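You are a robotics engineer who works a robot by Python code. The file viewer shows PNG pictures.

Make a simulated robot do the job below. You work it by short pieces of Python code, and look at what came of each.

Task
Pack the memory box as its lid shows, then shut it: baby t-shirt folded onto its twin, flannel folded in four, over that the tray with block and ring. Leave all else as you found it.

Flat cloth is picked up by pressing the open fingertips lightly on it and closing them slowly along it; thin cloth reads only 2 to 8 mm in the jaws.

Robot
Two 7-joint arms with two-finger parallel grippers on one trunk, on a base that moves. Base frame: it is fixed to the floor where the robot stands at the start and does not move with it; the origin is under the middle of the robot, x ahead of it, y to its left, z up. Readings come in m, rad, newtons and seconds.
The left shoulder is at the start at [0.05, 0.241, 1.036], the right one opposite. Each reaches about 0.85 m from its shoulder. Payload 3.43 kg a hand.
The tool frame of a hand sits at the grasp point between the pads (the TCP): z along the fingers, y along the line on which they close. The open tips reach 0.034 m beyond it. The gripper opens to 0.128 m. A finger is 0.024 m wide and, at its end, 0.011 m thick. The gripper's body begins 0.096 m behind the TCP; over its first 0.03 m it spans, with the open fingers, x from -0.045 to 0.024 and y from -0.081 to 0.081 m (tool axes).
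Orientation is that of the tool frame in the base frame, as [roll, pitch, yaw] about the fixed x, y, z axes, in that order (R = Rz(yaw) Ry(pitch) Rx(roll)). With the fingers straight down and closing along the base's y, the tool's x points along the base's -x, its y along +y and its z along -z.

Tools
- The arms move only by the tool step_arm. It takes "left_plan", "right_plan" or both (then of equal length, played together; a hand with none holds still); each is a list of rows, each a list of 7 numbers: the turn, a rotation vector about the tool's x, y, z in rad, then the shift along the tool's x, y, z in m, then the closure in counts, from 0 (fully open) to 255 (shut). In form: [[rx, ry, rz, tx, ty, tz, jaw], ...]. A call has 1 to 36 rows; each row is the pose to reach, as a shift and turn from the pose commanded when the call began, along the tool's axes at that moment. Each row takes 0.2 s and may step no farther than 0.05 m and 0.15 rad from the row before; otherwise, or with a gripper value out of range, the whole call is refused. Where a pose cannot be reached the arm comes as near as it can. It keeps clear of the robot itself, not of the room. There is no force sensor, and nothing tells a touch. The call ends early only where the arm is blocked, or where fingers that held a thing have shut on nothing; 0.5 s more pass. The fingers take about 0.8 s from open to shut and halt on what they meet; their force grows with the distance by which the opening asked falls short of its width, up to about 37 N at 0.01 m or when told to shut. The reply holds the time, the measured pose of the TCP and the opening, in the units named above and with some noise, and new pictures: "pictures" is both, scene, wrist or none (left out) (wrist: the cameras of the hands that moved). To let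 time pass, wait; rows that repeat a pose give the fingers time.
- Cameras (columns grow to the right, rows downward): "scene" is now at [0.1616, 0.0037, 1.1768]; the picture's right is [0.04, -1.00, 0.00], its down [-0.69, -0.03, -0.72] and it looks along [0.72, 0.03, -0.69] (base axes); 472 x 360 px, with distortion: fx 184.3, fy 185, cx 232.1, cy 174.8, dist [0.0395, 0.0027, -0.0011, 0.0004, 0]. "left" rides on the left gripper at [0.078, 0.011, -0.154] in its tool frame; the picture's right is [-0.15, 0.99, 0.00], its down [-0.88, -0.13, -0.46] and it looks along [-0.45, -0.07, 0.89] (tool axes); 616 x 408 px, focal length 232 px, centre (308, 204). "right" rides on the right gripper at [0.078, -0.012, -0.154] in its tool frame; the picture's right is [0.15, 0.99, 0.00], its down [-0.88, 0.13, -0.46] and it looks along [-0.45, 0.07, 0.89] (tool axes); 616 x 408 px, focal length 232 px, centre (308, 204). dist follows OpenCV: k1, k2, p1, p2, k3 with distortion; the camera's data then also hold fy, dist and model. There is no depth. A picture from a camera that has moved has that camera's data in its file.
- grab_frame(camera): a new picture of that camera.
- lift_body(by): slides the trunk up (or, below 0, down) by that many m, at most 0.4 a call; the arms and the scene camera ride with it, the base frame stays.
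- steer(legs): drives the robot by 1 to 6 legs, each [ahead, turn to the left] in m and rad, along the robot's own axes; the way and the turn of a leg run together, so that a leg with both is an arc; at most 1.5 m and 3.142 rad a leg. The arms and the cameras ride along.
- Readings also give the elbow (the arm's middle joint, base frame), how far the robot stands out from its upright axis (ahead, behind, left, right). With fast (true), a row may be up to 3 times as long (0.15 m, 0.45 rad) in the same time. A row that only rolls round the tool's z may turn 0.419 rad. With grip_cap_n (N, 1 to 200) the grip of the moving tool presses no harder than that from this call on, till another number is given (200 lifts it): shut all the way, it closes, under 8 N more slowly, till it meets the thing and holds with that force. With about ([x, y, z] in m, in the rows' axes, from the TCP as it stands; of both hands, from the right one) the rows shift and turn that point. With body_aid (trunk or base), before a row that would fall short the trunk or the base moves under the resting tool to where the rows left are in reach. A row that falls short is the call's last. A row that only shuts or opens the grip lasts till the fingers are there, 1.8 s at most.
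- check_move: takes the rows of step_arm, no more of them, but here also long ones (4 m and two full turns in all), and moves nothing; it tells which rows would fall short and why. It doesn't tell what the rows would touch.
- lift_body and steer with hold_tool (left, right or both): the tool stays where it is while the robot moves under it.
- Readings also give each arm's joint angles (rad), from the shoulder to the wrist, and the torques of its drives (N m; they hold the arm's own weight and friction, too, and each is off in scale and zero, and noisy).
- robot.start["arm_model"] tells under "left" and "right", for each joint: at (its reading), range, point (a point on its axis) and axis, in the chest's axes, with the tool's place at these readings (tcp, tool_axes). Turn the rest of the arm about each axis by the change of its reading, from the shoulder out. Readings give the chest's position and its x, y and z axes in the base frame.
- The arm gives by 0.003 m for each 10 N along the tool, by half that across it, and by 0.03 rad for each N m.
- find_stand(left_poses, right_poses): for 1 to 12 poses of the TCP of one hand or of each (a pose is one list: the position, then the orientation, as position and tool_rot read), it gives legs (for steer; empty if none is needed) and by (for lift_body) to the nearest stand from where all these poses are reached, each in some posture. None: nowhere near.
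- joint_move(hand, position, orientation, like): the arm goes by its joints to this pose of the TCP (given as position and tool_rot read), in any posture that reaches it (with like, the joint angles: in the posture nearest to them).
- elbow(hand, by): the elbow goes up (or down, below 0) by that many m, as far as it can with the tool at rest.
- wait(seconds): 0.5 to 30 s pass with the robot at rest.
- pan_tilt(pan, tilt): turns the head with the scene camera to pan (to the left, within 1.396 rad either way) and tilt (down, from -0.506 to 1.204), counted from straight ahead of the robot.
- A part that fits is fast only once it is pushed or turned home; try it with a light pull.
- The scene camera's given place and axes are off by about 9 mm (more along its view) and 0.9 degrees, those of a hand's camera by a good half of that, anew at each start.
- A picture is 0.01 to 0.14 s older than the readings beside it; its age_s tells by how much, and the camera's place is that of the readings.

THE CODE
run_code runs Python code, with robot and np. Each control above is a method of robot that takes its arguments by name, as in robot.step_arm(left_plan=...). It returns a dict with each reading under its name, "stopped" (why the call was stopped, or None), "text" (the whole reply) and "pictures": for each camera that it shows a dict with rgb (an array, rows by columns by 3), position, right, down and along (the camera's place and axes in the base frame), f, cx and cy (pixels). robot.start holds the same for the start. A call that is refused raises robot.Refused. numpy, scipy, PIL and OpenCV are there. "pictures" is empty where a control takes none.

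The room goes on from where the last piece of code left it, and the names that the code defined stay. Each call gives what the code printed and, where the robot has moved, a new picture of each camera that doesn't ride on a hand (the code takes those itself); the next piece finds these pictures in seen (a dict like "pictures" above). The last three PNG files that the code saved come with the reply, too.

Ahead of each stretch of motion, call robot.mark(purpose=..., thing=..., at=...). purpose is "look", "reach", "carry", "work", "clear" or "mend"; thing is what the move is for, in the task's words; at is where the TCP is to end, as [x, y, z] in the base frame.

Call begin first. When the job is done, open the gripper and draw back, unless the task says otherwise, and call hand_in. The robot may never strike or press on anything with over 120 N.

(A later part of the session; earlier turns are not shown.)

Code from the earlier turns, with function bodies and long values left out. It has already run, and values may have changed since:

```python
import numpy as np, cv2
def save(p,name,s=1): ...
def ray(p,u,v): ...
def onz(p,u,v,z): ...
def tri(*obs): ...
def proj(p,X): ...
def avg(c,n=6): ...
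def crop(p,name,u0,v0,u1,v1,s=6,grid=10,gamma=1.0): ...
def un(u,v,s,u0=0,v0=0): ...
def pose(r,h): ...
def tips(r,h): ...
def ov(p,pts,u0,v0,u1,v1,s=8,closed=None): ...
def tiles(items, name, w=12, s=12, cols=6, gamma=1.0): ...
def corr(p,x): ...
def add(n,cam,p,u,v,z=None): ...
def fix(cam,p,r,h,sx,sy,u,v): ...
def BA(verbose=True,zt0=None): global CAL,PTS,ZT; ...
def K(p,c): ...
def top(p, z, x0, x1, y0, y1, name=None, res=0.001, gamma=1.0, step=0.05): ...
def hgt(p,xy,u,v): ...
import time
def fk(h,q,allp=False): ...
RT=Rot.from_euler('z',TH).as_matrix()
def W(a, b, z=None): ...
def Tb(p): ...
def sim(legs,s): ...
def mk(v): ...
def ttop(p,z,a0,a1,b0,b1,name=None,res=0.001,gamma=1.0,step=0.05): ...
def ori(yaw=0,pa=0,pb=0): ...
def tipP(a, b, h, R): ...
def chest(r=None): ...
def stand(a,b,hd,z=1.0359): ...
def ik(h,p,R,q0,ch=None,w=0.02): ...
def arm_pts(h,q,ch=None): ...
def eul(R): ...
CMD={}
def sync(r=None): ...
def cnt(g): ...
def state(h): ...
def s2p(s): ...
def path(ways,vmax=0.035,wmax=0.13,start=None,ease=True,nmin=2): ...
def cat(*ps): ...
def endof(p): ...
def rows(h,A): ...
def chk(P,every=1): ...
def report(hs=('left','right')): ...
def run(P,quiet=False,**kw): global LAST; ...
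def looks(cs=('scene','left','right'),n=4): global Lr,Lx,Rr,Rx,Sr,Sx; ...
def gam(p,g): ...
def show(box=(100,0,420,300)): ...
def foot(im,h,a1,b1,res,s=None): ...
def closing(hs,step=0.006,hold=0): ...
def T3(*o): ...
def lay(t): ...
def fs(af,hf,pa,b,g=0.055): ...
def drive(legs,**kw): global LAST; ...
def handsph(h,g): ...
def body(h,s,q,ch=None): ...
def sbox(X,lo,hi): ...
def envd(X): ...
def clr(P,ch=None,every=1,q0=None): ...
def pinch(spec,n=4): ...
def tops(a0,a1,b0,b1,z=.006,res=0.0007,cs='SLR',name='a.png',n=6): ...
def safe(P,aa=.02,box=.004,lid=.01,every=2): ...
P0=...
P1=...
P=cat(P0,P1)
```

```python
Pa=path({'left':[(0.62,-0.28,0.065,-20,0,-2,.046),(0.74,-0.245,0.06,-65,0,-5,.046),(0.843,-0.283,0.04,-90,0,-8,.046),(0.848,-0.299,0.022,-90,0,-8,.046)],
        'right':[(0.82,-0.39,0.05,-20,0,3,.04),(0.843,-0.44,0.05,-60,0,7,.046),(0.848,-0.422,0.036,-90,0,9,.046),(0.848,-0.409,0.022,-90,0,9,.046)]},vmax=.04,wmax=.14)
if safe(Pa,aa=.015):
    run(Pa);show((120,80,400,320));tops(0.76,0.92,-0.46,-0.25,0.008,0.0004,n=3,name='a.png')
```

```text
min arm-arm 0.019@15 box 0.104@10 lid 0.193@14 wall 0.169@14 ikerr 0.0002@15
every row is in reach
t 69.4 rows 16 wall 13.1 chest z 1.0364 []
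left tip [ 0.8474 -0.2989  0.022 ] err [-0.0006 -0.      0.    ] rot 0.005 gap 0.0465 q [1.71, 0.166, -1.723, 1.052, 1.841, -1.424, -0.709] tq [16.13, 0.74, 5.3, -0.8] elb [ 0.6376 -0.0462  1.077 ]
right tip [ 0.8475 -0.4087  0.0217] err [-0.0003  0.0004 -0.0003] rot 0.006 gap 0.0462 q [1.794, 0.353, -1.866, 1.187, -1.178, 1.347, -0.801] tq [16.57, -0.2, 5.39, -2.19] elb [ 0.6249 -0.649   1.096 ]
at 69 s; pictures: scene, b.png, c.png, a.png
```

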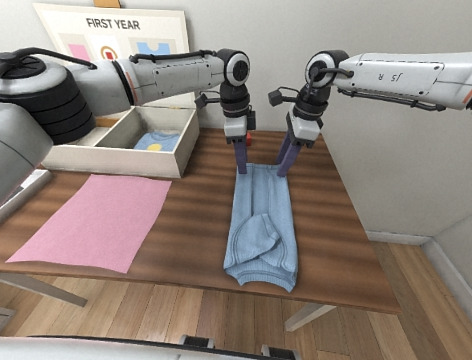

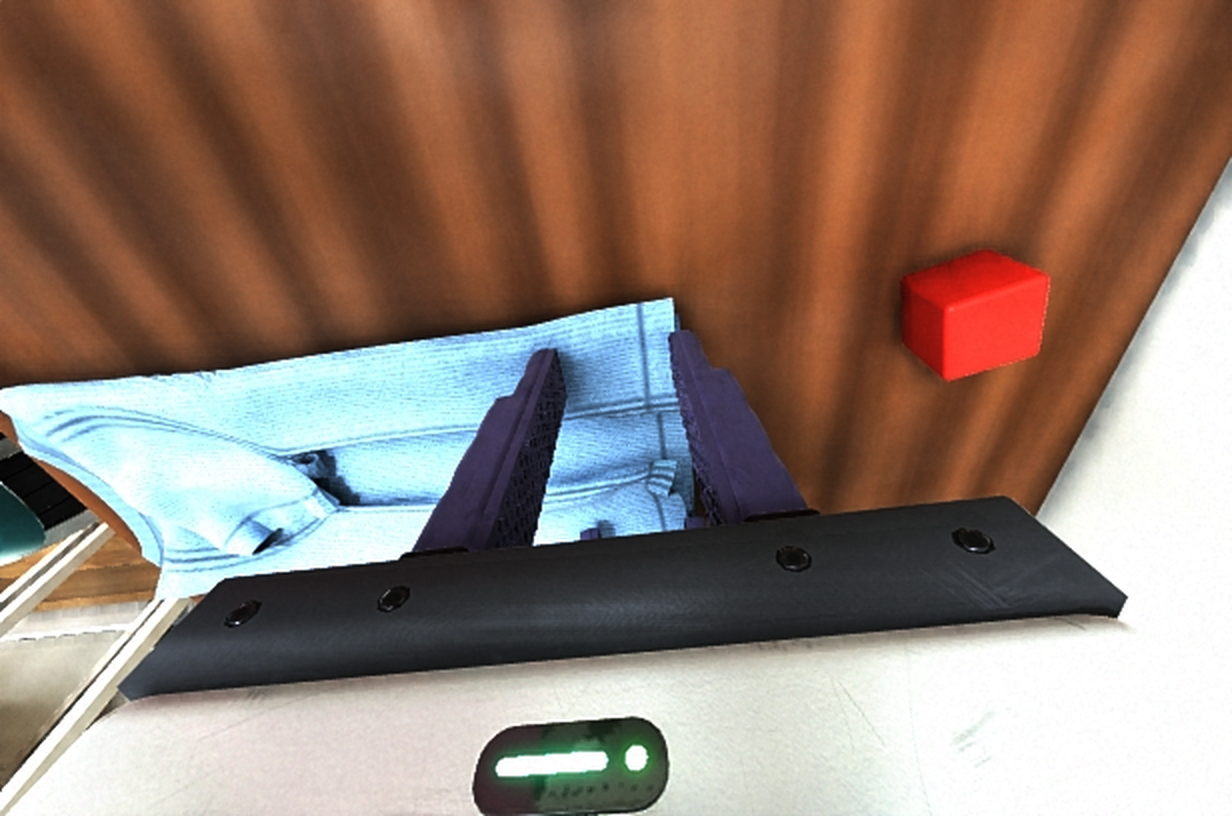

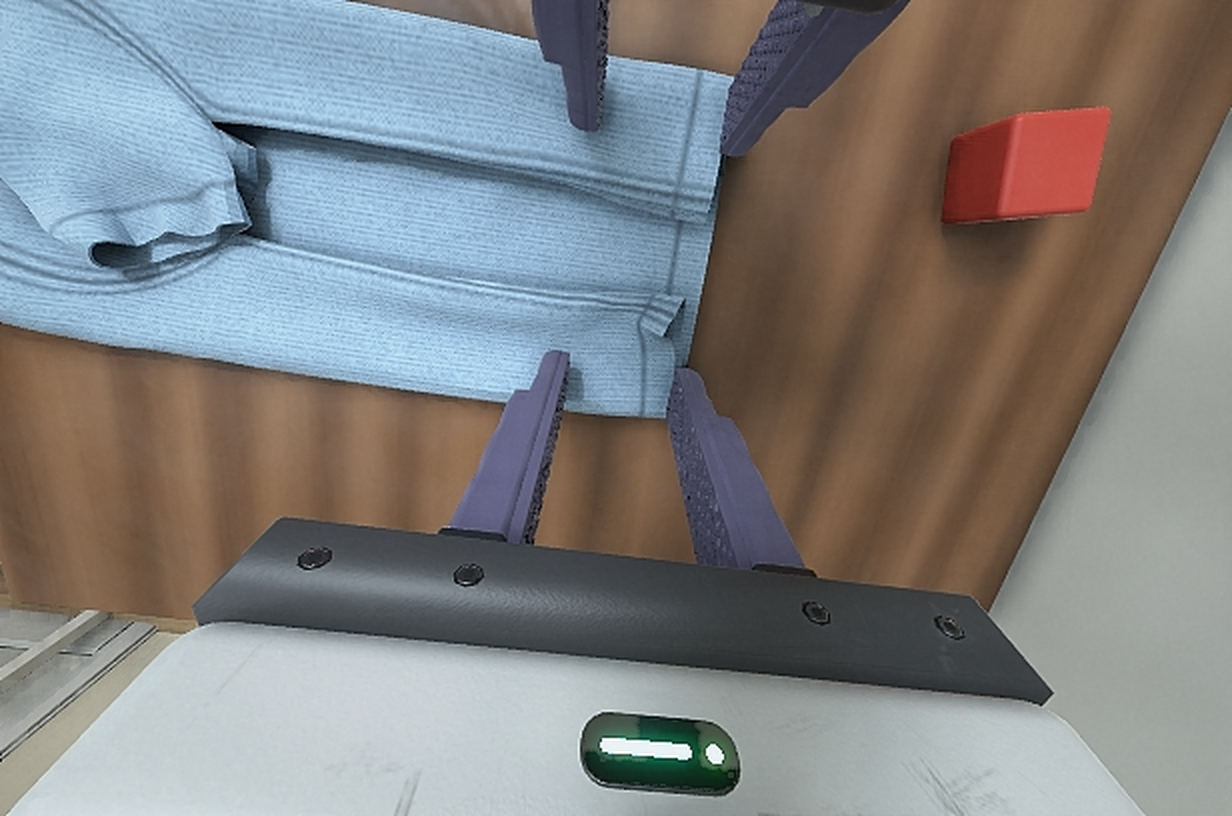

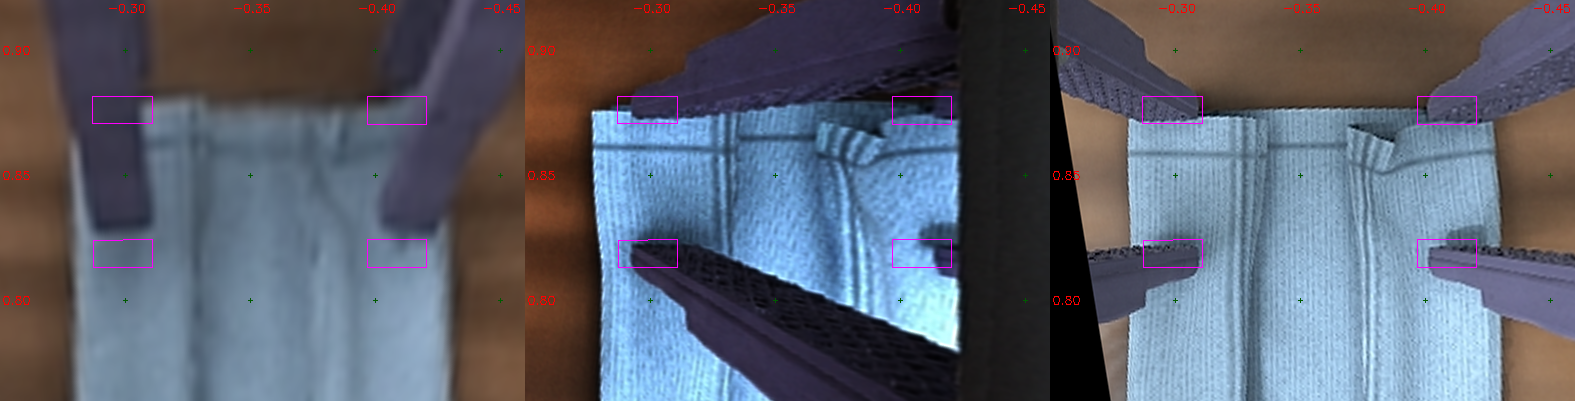

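```python
L4,R4=Lr,Rr
sL=(0.8455,-0.300,0.005,-90,0,-8);sR=(0.845,-0.409,0.005,-90,0,9)
P1=path({'left':[sL+(.046,)],'right':[sR+(.046,)]},vmax=.008)
P2=pinch({'left':(sL,.046,(-.017,0)),'right':(sR,.046,(-.017,0))},n=5)
P=cat(P1,{h:P1[h][-1:] for h in P1},P2)
if safe(P,aa=.015): run(P)
show((120,80,400,320))
```

```text
min arm-arm 0.019@4 box 0.095@6 lid 0.195@4 wall 0.169@0 ikerr 0.0002@2
every row is in reach
t 72.1 rows 11 wall 69.3 chest z 1.0364 []
left tip [ 0.8289 -0.2995  0.0075] err [0.0002 0.0006 0.0025] rot 0.007 gap 0.0074 q [1.71, 0.216, -1.752, 1.183, 1.834, -1.365, -0.641] tq [13.19, 0.49, 4.35, -0.15] elb [ 0.6359 -0.0303  1.075 ]
right tip [ 0.8287 -0.4088  0.0078] err [0.0004 0.     0.0028] rot 0.01 gap 0.0067 q [1.792, 0.412, -1.878, 1.326, -1.216, 1.285, -0.723] tq [13.02, -0.95, 4.03, -1.8] elb [ 0.6197 -0.6666  1.095 ]
at 72 s; pictures: scene, a.png, b.png, c.png
```

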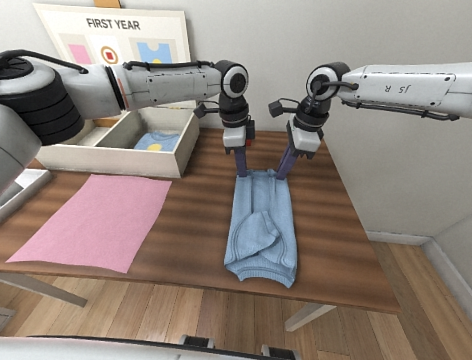

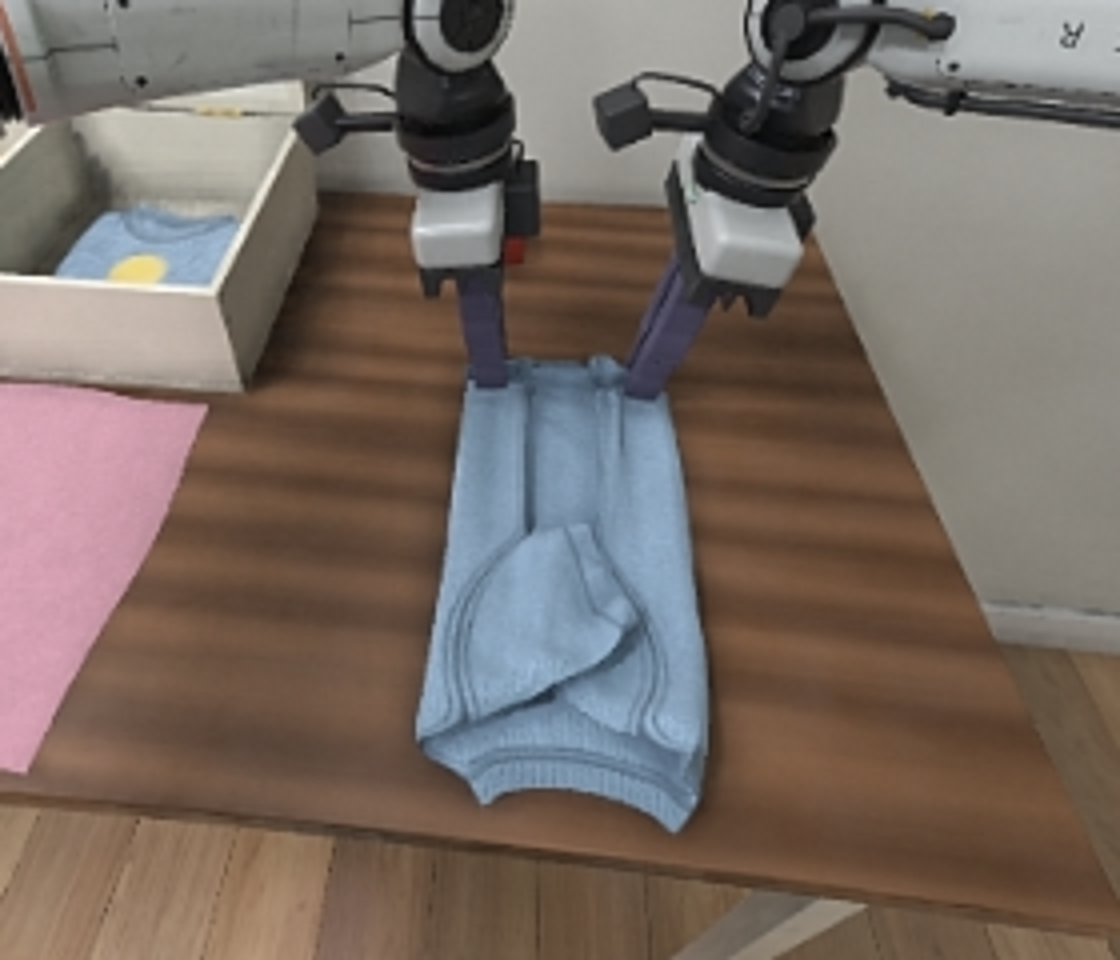

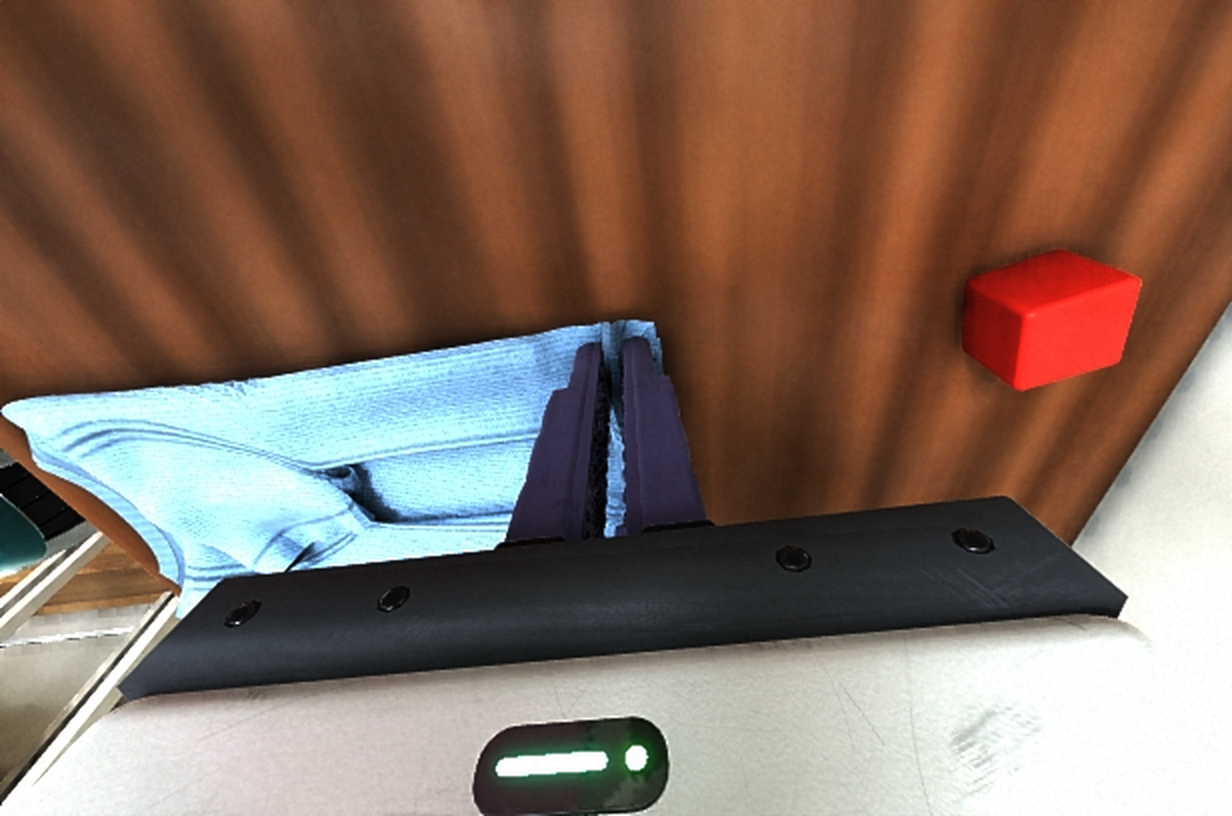

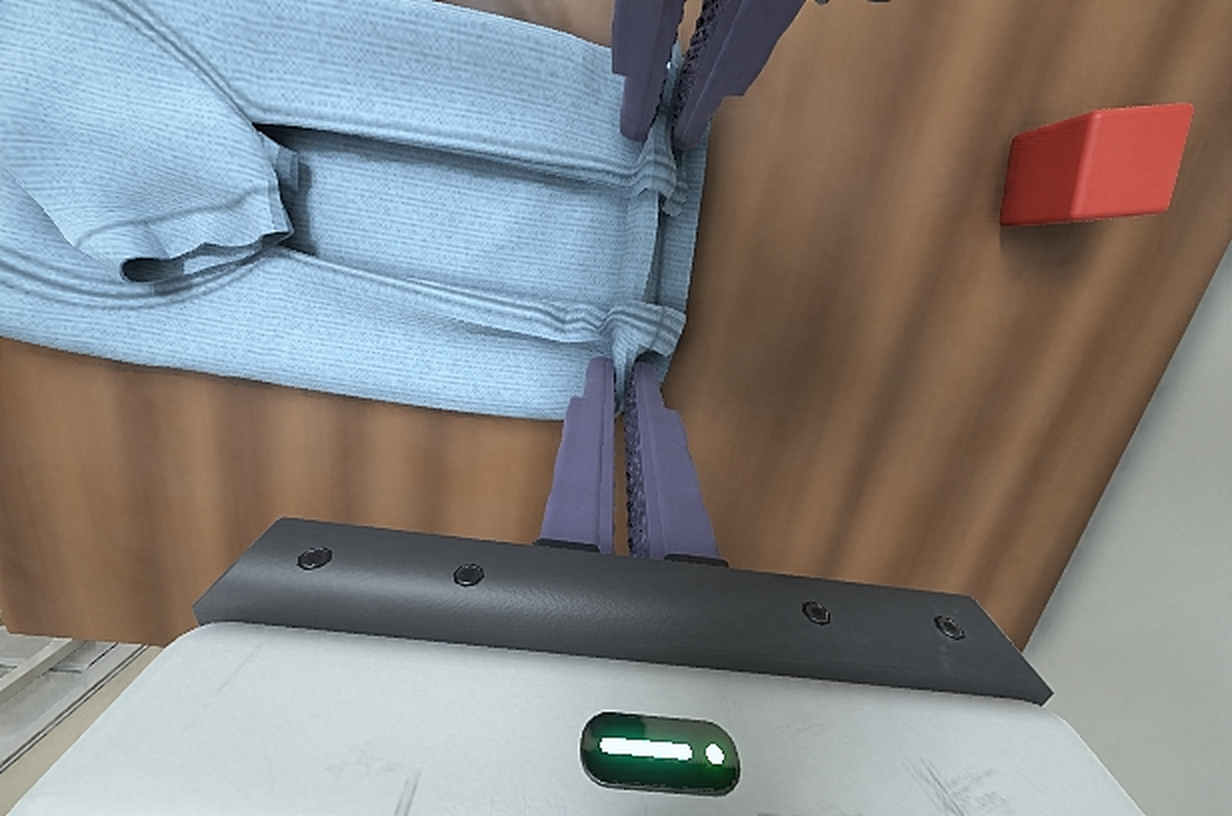

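```python
def hf(t): return path({h:[(0.818,b,0.04,-90,1,l),(0.783,b,0.08,-90,4,l),(0.722,b,0.102,-90,8,l),(0.655,b,0.082,-90,t,l),(0.612,b,0.040,-90,t,l)] for h,b,l in(('left',-0.300,-8),('right',-0.409,9))},vmax=.024)
for t in(12,8,4):
    P=hf(t);ok=safe(P,aa=.012)
    if ok:break
robot.mark(purpose="work",thing="baby t-shirt: fold it in half",at=list(s2p(P['left'][-1])[0]))
if ok: run(P)
show((120,80,400,340))
```

```text
min arm-arm 0.018@12 box 0.102@0 lid 0.212@0 wall 0.191@0 ikerr 0.0002@8
every row is in reach
t 75.3 rows 14 wall 105.9 chest z 1.0355 []
left tip [ 0.6113 -0.3001  0.0404] err [-0.0006 -0.0001  0.0004] rot 0.002 gap 0.0071 q [1.979, 0.405, -1.754, 2.272, 1.606, -1.241, 0.293] tq [9.04, 0.5, 4.92, -1.97] elb [0.6016 0.0264 1.149 ]
right tip [ 0.612  -0.4091  0.0407] err [-0.     -0.0001  0.0007] rot 0.002 gap 0.0062 q [2.107, 0.682, -1.902, 2.421, -1.513, 1.148, 0.141] tq [8.85, -1.99, 4.49, -3.14] elb [ 0.5543 -0.741   1.159 ]
at 75 s; pictures: scene, a.png, b.png, c.png
```

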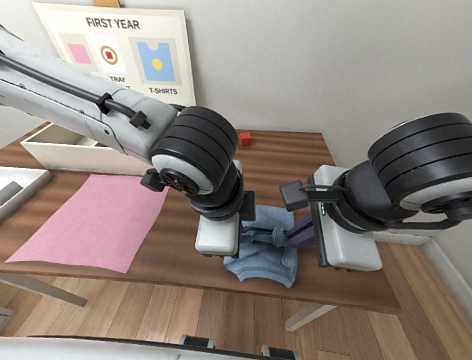

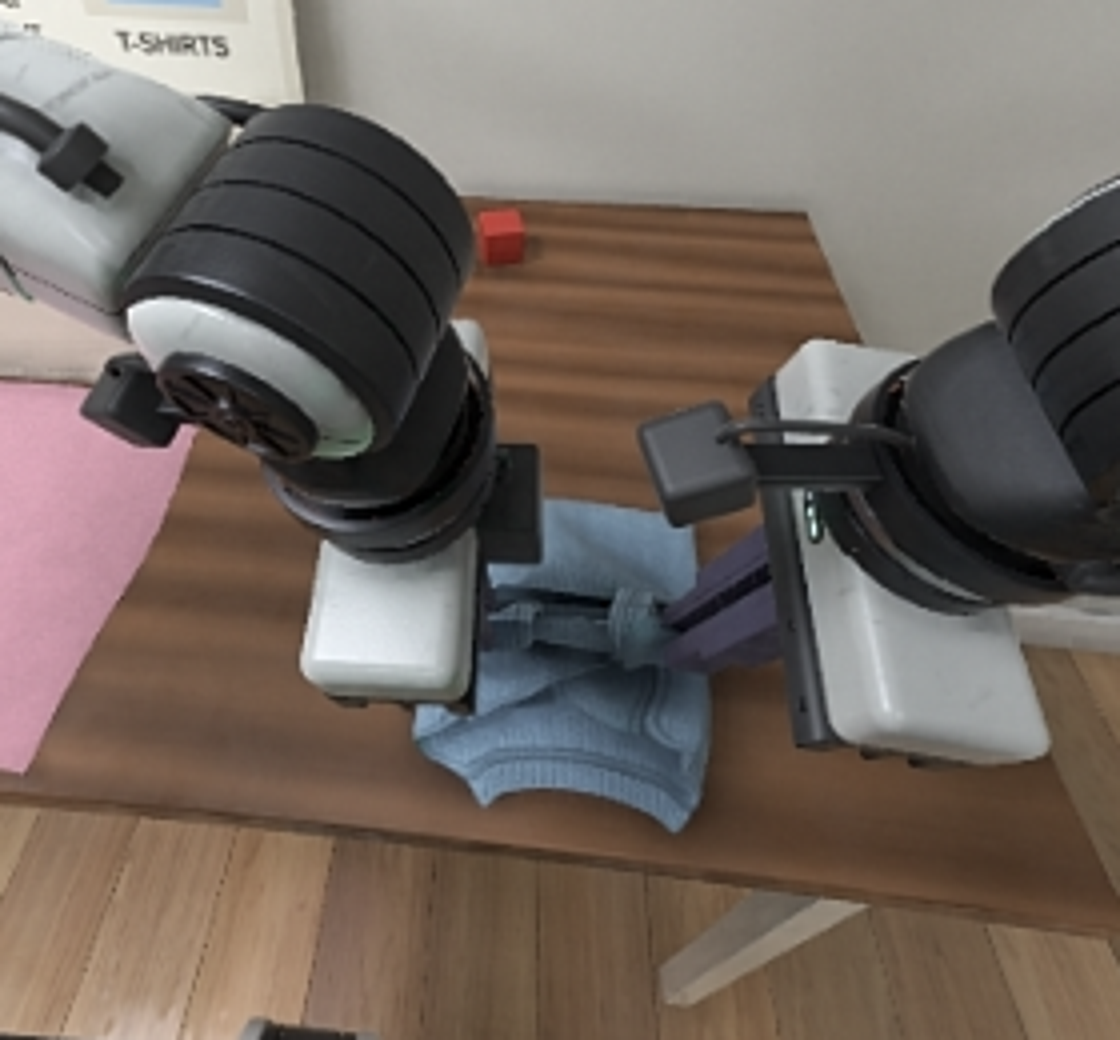

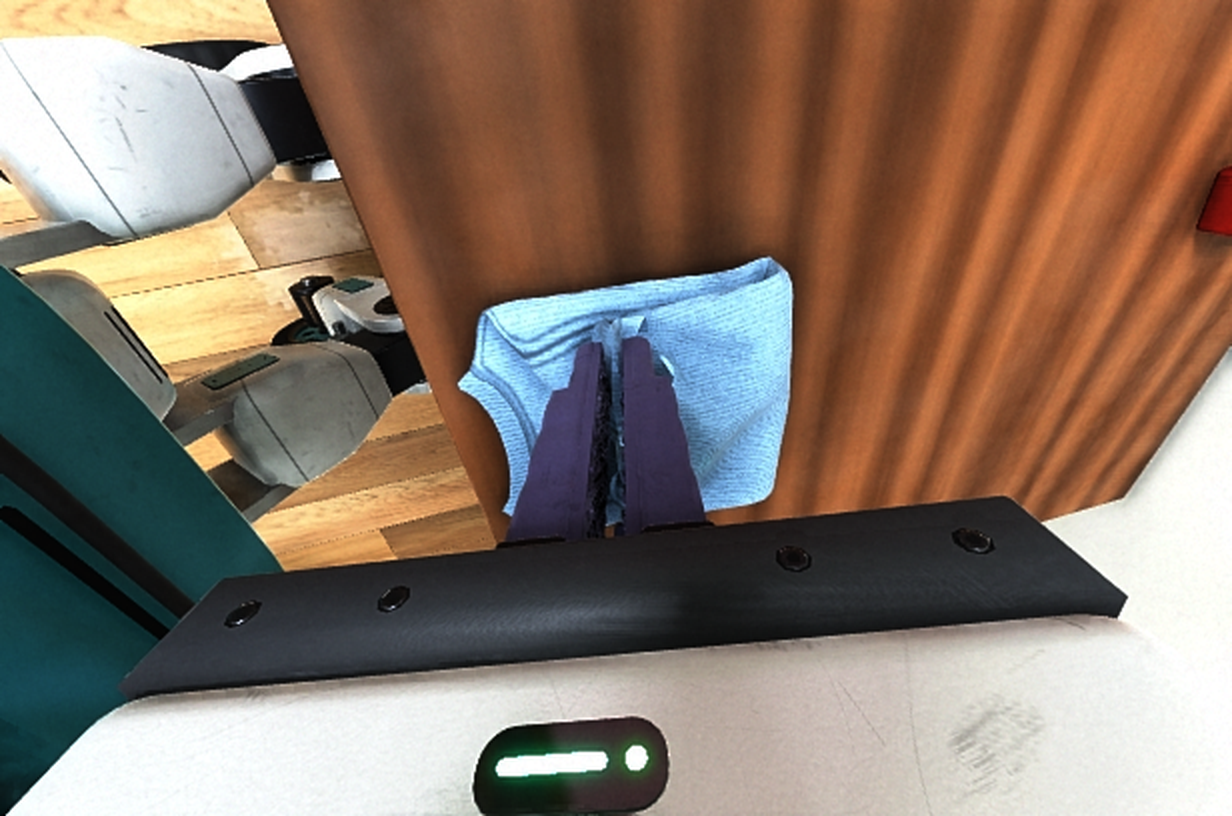

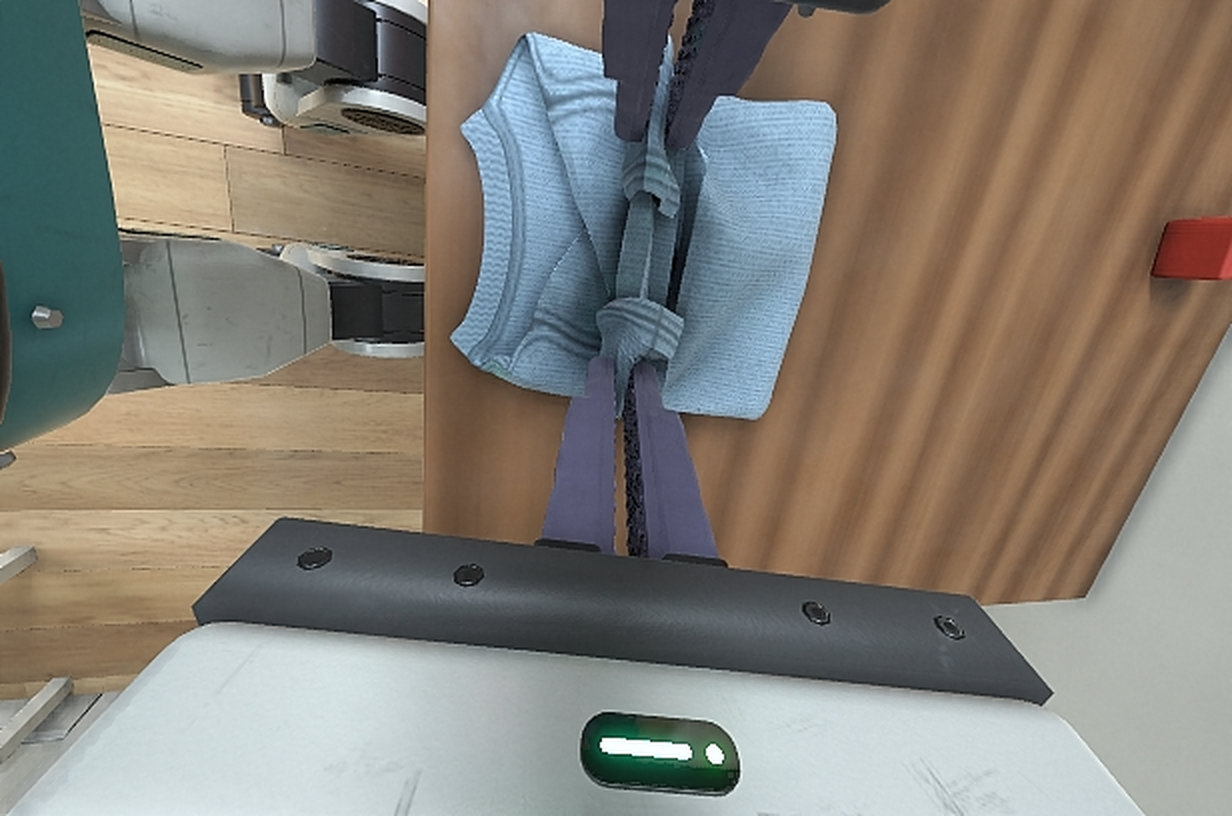

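```python
robot.mark(purpose="clear",thing="baby t-shirt (hem)",at=list(CMD['left'][0]))
P={h:np.array([[0.610,b,0.035,-90,12,l,0],[0.608,b,0.031,-90,12,l,0],[0.608,b,0.031,-90,10,l,.022],[0.609,b,0.031,-90,7,l,.042],[0.610,b,0.031,-90,3,l,.058]]) for h,b,l in(('left',-0.300,-8),('right',-0.409,9))}
if safe(P,aa=.012): run(P)
time.sleep(.3)
show((120,80,400,340));tops(0.50,0.76,-0.46,-0.25,0.015,0.0004,n=2,name='a.png')
```

```text
min arm-arm 0.018@0 box 0.203@4 lid 0.404@4 wall 0.415@4 ikerr 0.0001@0
every row is in reach
t 76.7 rows 5 wall 44.7 chest z 1.037 []
left tip [ 0.6094 -0.2995  0.0311] err [-0.0006  0.0004  0.0001] rot 0.004 gap 0.0587 q [1.906, 0.428, -1.747, 2.155, 1.744, -1.25, 0.12] tq [10.65, -0.12, 5.88, -1.37] elb [0.6069 0.033  1.129 ]
right tip [ 0.6102 -0.4091  0.0313] err [0.0002 0.     0.0004] rot 0.003 gap 0.0587 q [2.049, 0.679, -1.911, 2.293, -1.354, 1.157, -0.035] tq [10.0, -2.01, 5.05, -2.32] elb [ 0.5613 -0.7403  1.148 ]
at 77 s; pictures: scene, b.png, c.png, a.png
```

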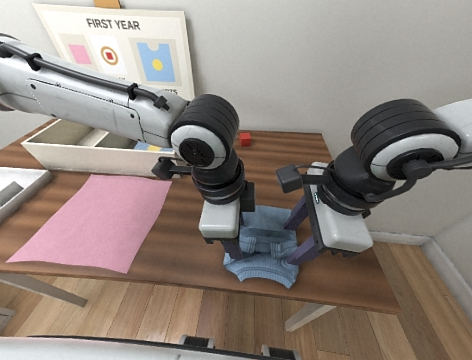

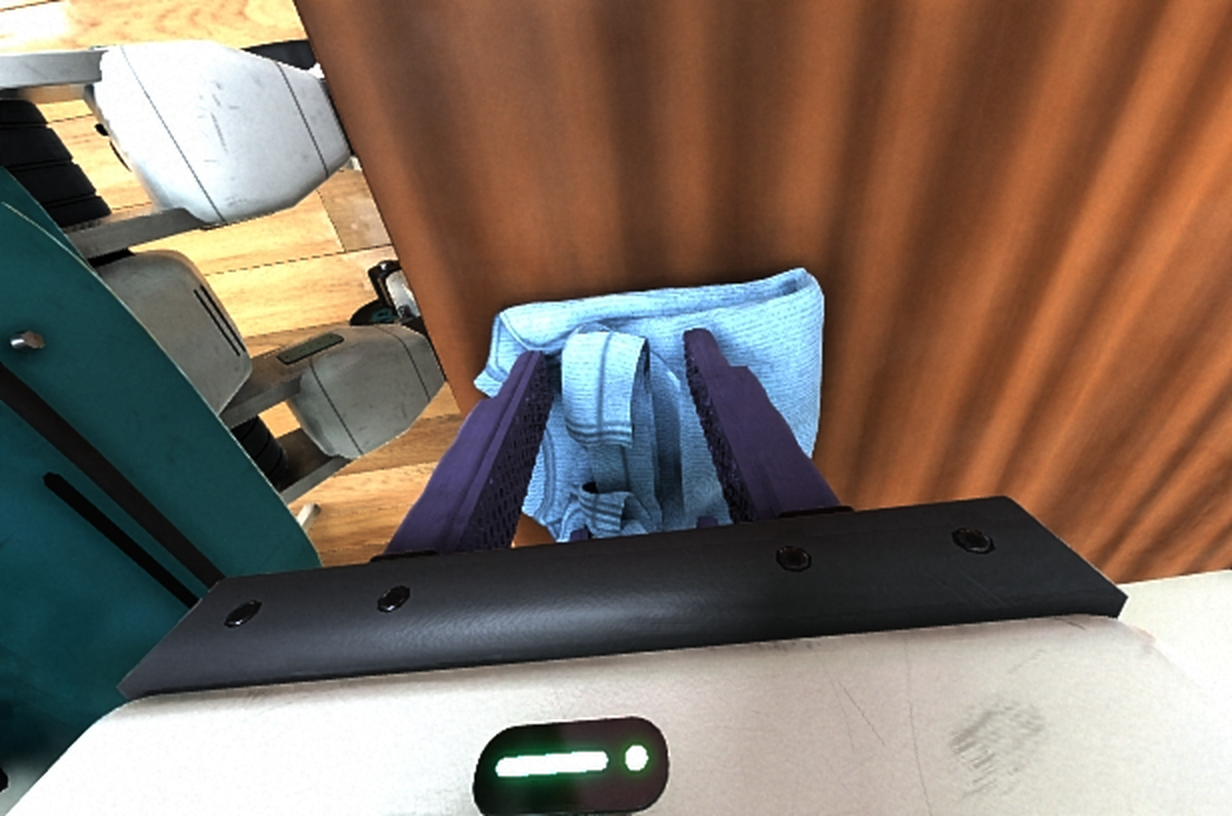

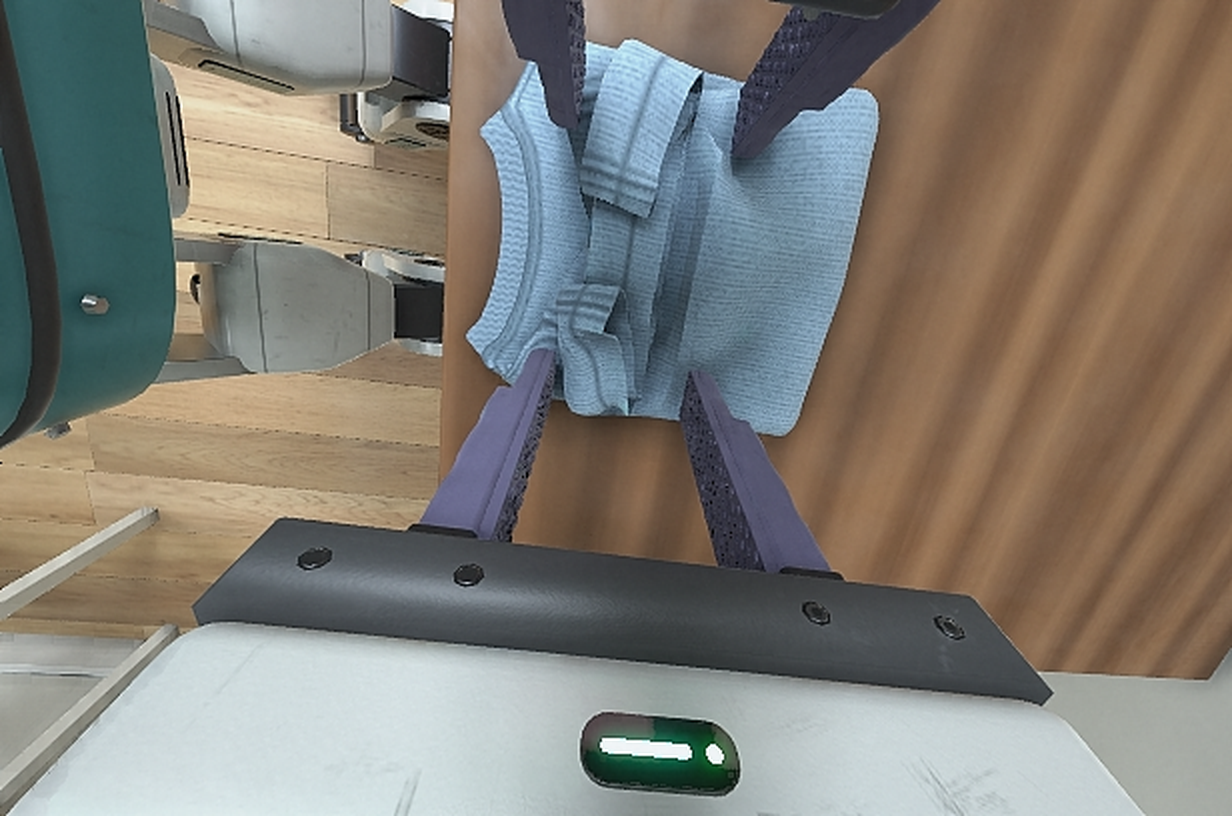

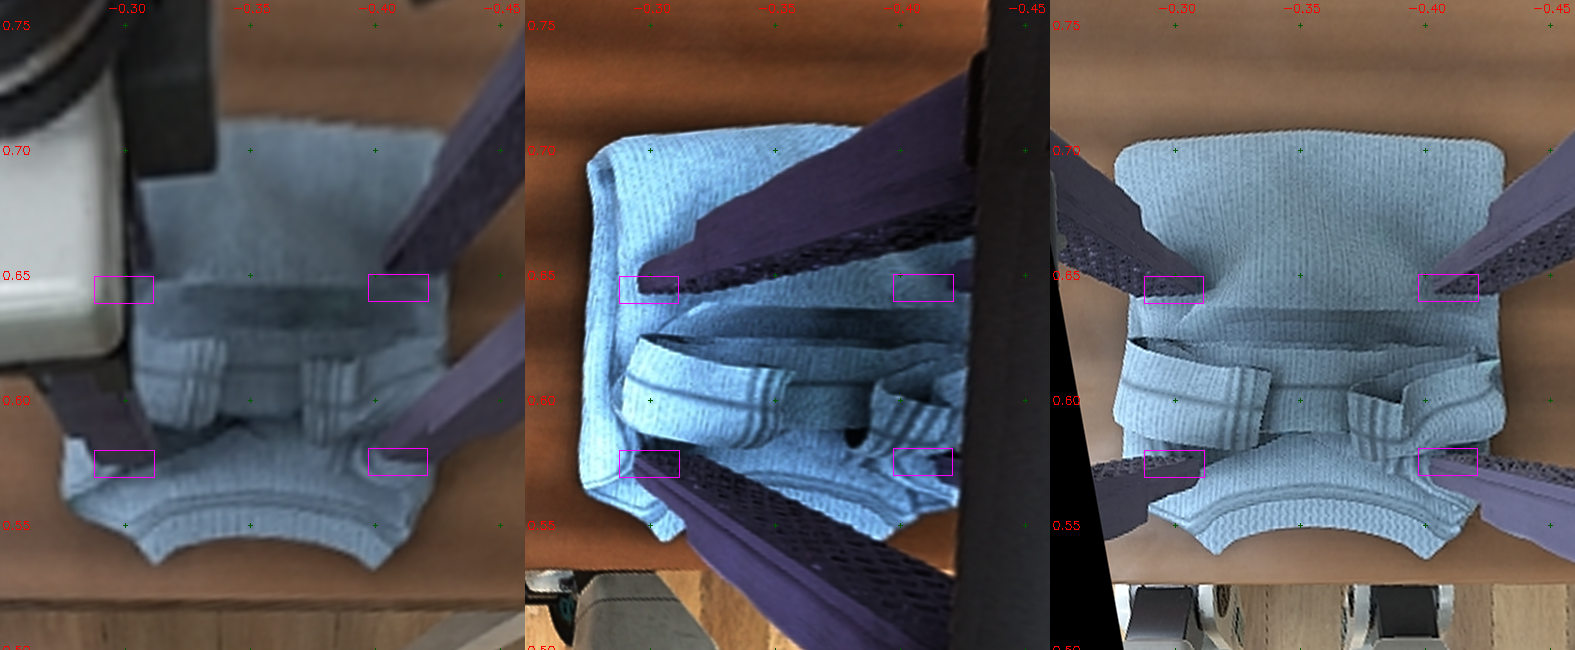

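```python
print(T3((Lx,315,222.5),(Rx,323,108)),T3((Lx,323.5,168),(Rx,351,36)),T3((Lx,315,246.5),(Rx,311,143)))
def stereo_prof(p,q,pts,zs=np.arange(0.0,0.06,.001),w=0.007):
    out=[]
    gp=cv2.GaussianBlur(p['rgb'].astype(np.float32).mean(2),(0,0),.7);gq=cv2.GaussianBlur(q['rgb'].astype(np.float32).mean(2),(0,0),.7)
    d=np.linspace(-w,w,21);A,B=np.meshgrid(d,d)
    for a,b in pts:
        sc=[]
        for z in zs:
            X=np.c_[a+A.ravel(),b+B.ravel(),np.full(A.size,ZT+z)]@RT.T
            v=[]
            for c,g in((p,gp),(q,gq)):
                uv=proj(c,X).astype(np.float32);x=cv2.remap(g,uv[None,:,0],uv[None,:,1],cv2.INTER_LINEAR)[0];x=x-x.mean();v.append(x/(np.linalg.norm(x)+1e-6))
            sc.append(v[0]@v[1])
        k=np.argmax(sc);out.append((a,b,round(zs[k],3),round(float(sc[k]),2)))
    return out
print(stereo_prof(Lx,Rx,[(0.635,-0.35),(0.622,-0.35),(0.605,-0.35),(0.605,-0.31),(0.62,-0.31),(0.63,-0.32),(0.59,-0.32),(0.6,-0.375)]))
```

```text
(array([ 0.6099, -0.34  ,  0.0347]), array([0.0016, 0.0016])) (array([ 0.6235, -0.2871,  0.0307]), array([0.0019, 0.0019])) (array([ 0.6052, -0.368 ,  0.0377]), array([0.0026, 0.0026]))
[(0.635, -0.35, np.float64(0.011), 0.93), (0.622, -0.35, np.float64(0.029), 0.63), (0.605, -0.35, np.float64(0.057), 0.22), (0.605, -0.31, np.float64(0.059), 0.2), (0.62, -0.31, np.float64(0.008), 0.2), (0.63, -0.32, np.float64(0.023), 0.9), (0.59, -0.32, np.float64(0.032), 0.82), (0.6, -0.375, np.float64(0.003), 0.68)]
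at 77 s; pictures: none, as the robot has not moved
```

```python
def fs2(af,hf,pa,b,l,g=0.058):
    t=np.radians(pa);return (af-g/2*np.cos(t),b,hf-g/2*np.sin(t),-90,pa,l,g)
P=path({h:[fs2(0.636,0.026,0,b,l),fs2(0.615,0.0255,-4,b,l),fs2(0.59,0.026,-8,b,l),fs2(0.562,0.024,-12,b,l),fs2(0.546,0.026,-13,b,l),fs2(0.54,0.042,-13,b,l)] for h,b,l in(('left',-0.301,-8),('right',-0.408,9))},vmax=.012,wmax=.06)
robot.mark(purpose="work",thing="baby t-shirt: stroke the hem flat",at=list(s2p(P['left'][-1])[0]))
if safe(P,aa=.012): run(P)
time.sleep(.3)
show((120,80,400,340))
```

```text
min arm-arm 0.017@11 box 0.201@0 lid 0.401@0 wall 0.412@0 ikerr 0.0001@0
every row is in reach
t 79.9 rows 12 wall 85.8 chest z 1.0356 []
left tip [ 0.5116 -0.3008  0.0485] err [-0.0003  0.0003 -0.    ] rot 0.005 gap 0.0587 q [1.871, 0.431, -1.648, 2.222, 2.018, -1.271, 0.147] tq [8.97, 0.71, 5.36, -1.51] elb [0.6089 0.0332 1.12  ]
right tip [ 0.5116 -0.4082  0.0489] err [-0.0002 -0.0001  0.0005] rot 0.007 gap 0.0587 q [2.039, 0.695, -1.824, 2.365, -1.044, 1.21, -0.038] tq [8.83, -1.48, 4.48, -2.89] elb [ 0.5596 -0.7435  1.144 ]
at 80 s; pictures: scene, a.png, b.png, c.png
```

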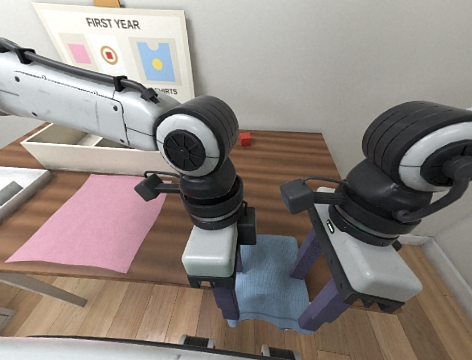

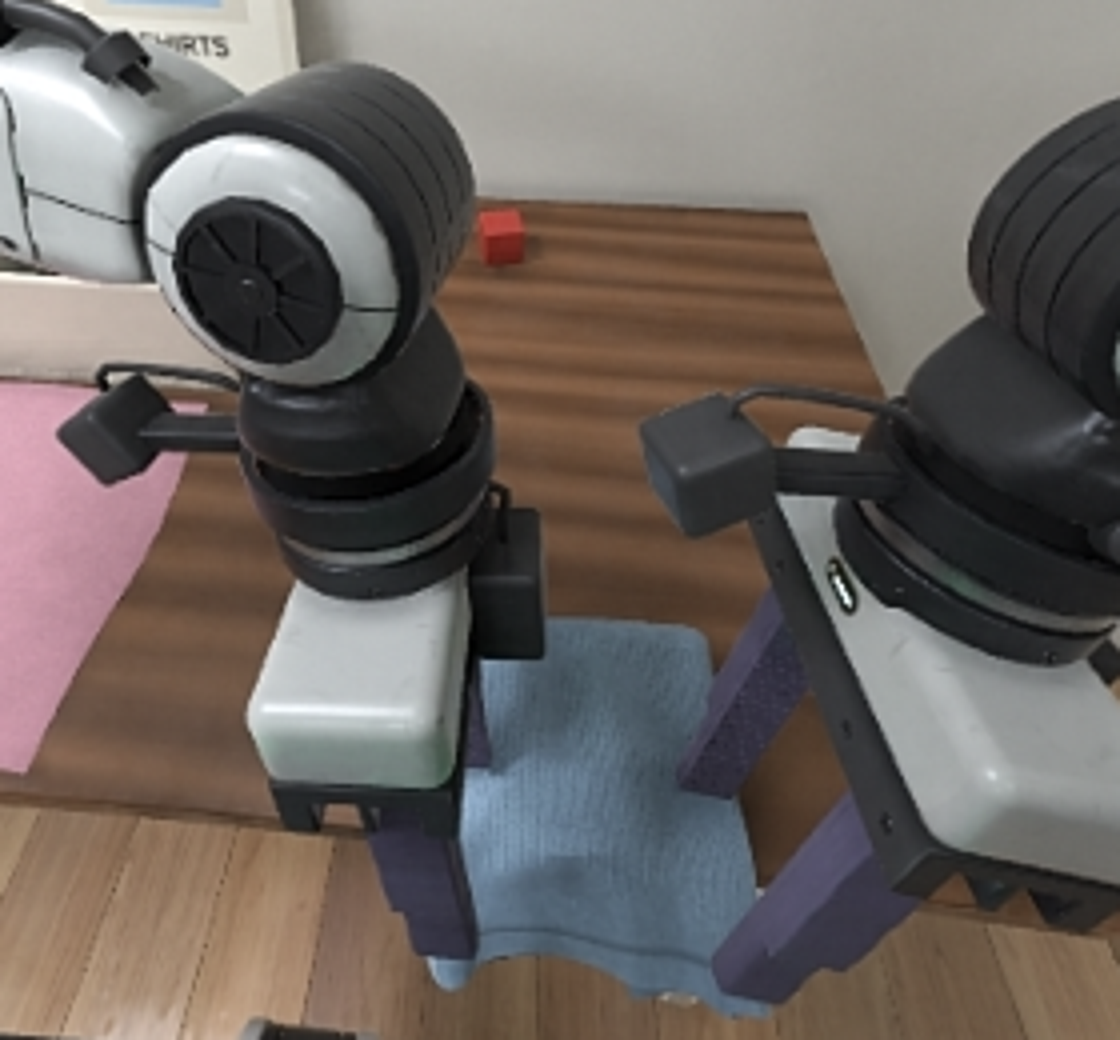

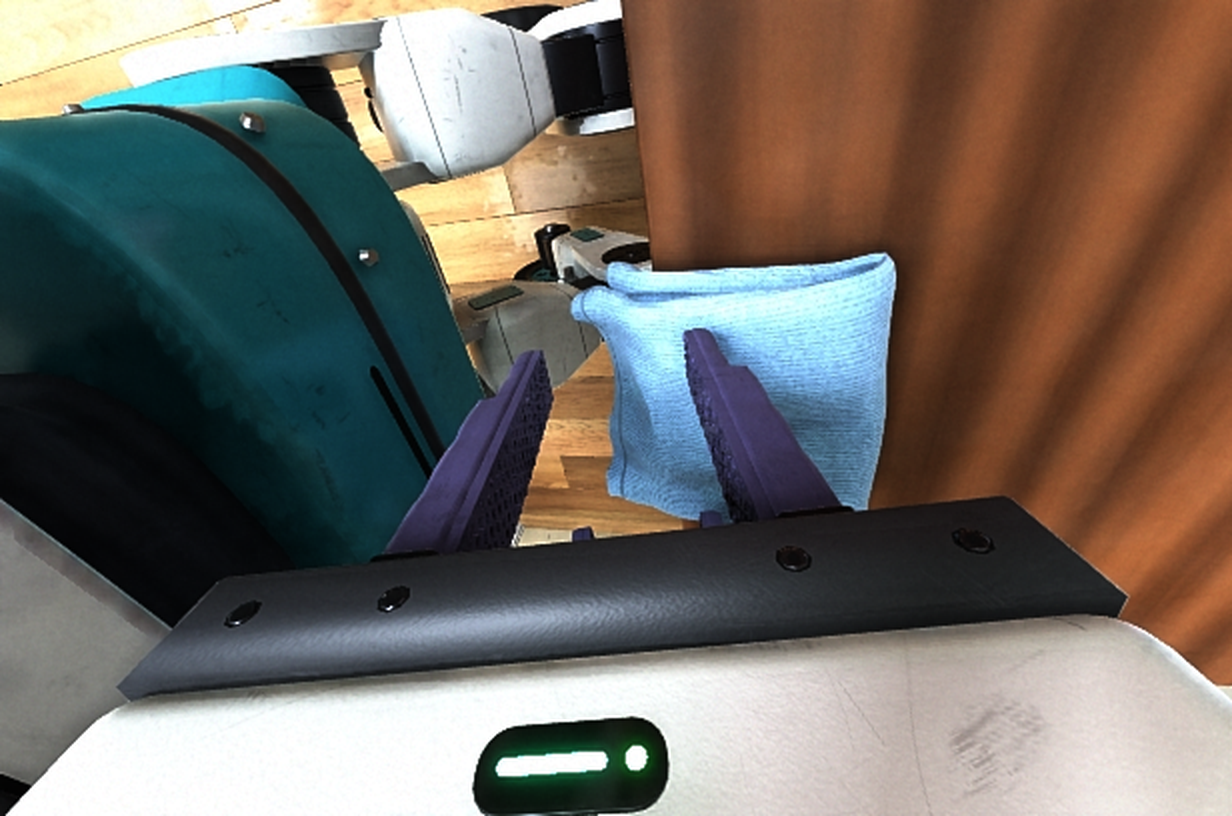

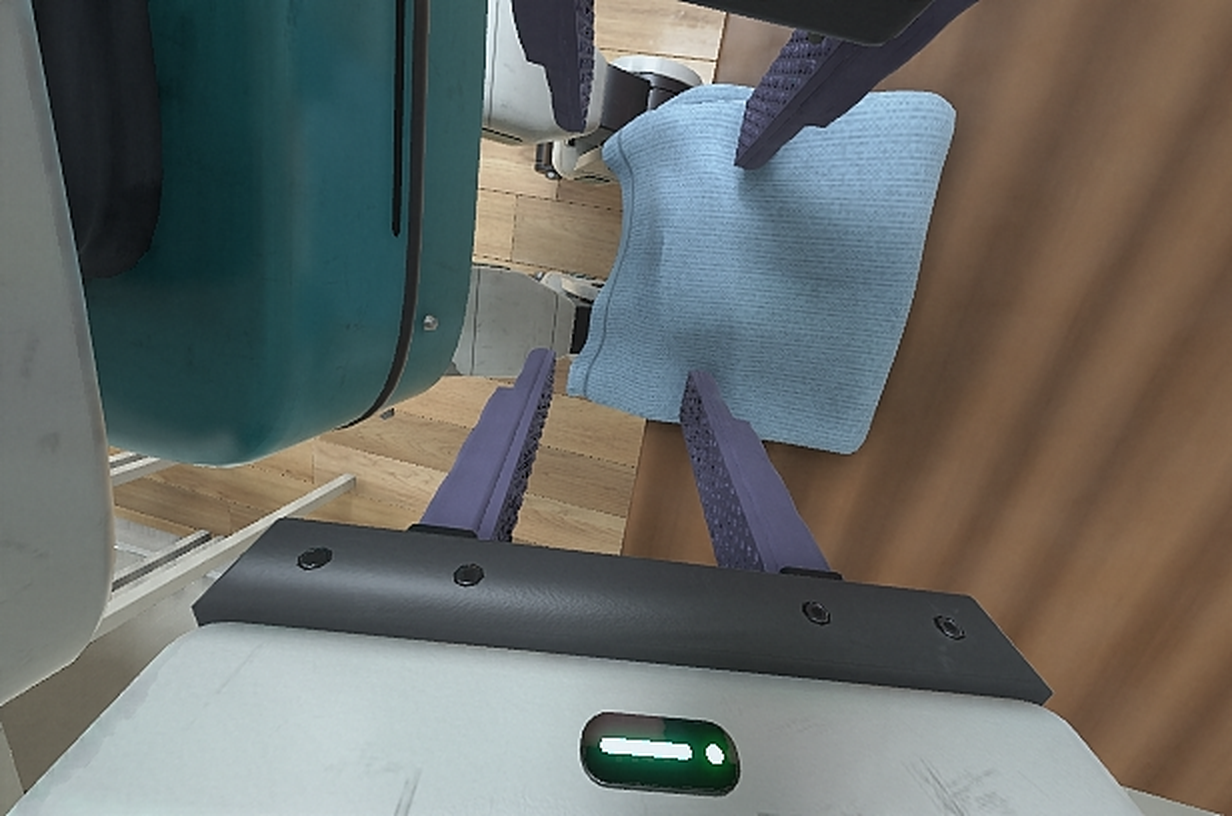

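```python
tops(0.44,0.70,-0.46,-0.25,0.018,0.0004,n=3,name='a.png')
print(stereo_prof(Lx,Rx,[(0.63,-0.35),(0.61,-0.35),(0.59,-0.35),(0.63,-0.32),(0.61,-0.32),(0.59,-0.32),(0.62,-0.38)]))
print(T3((Lx,446,130),(Rx,473,49)),T3((Lx,287,150),(Rx,302,76)))
```

```text
[(0.63, -0.35, np.float64(0.0), 0.94), (0.61, -0.35, np.float64(0.032), 0.8), (0.59, -0.35, np.float64(0.027), 0.6), (0.63, -0.32, np.float64(0.0), 0.94), (0.61, -0.32, np.float64(0.03), 0.77), (0.59, -0.32, np.float64(0.038), 0.92), (0.62, -0.38, np.float64(0.005), 0.81)]
(array([ 0.6181, -0.2751,  0.0165]), array([0.0032, 0.0032])) (array([ 0.4684, -0.3022, -0.0322]), array([0.0013, 0.0013]))
at 81 s; pictures: a.png
```

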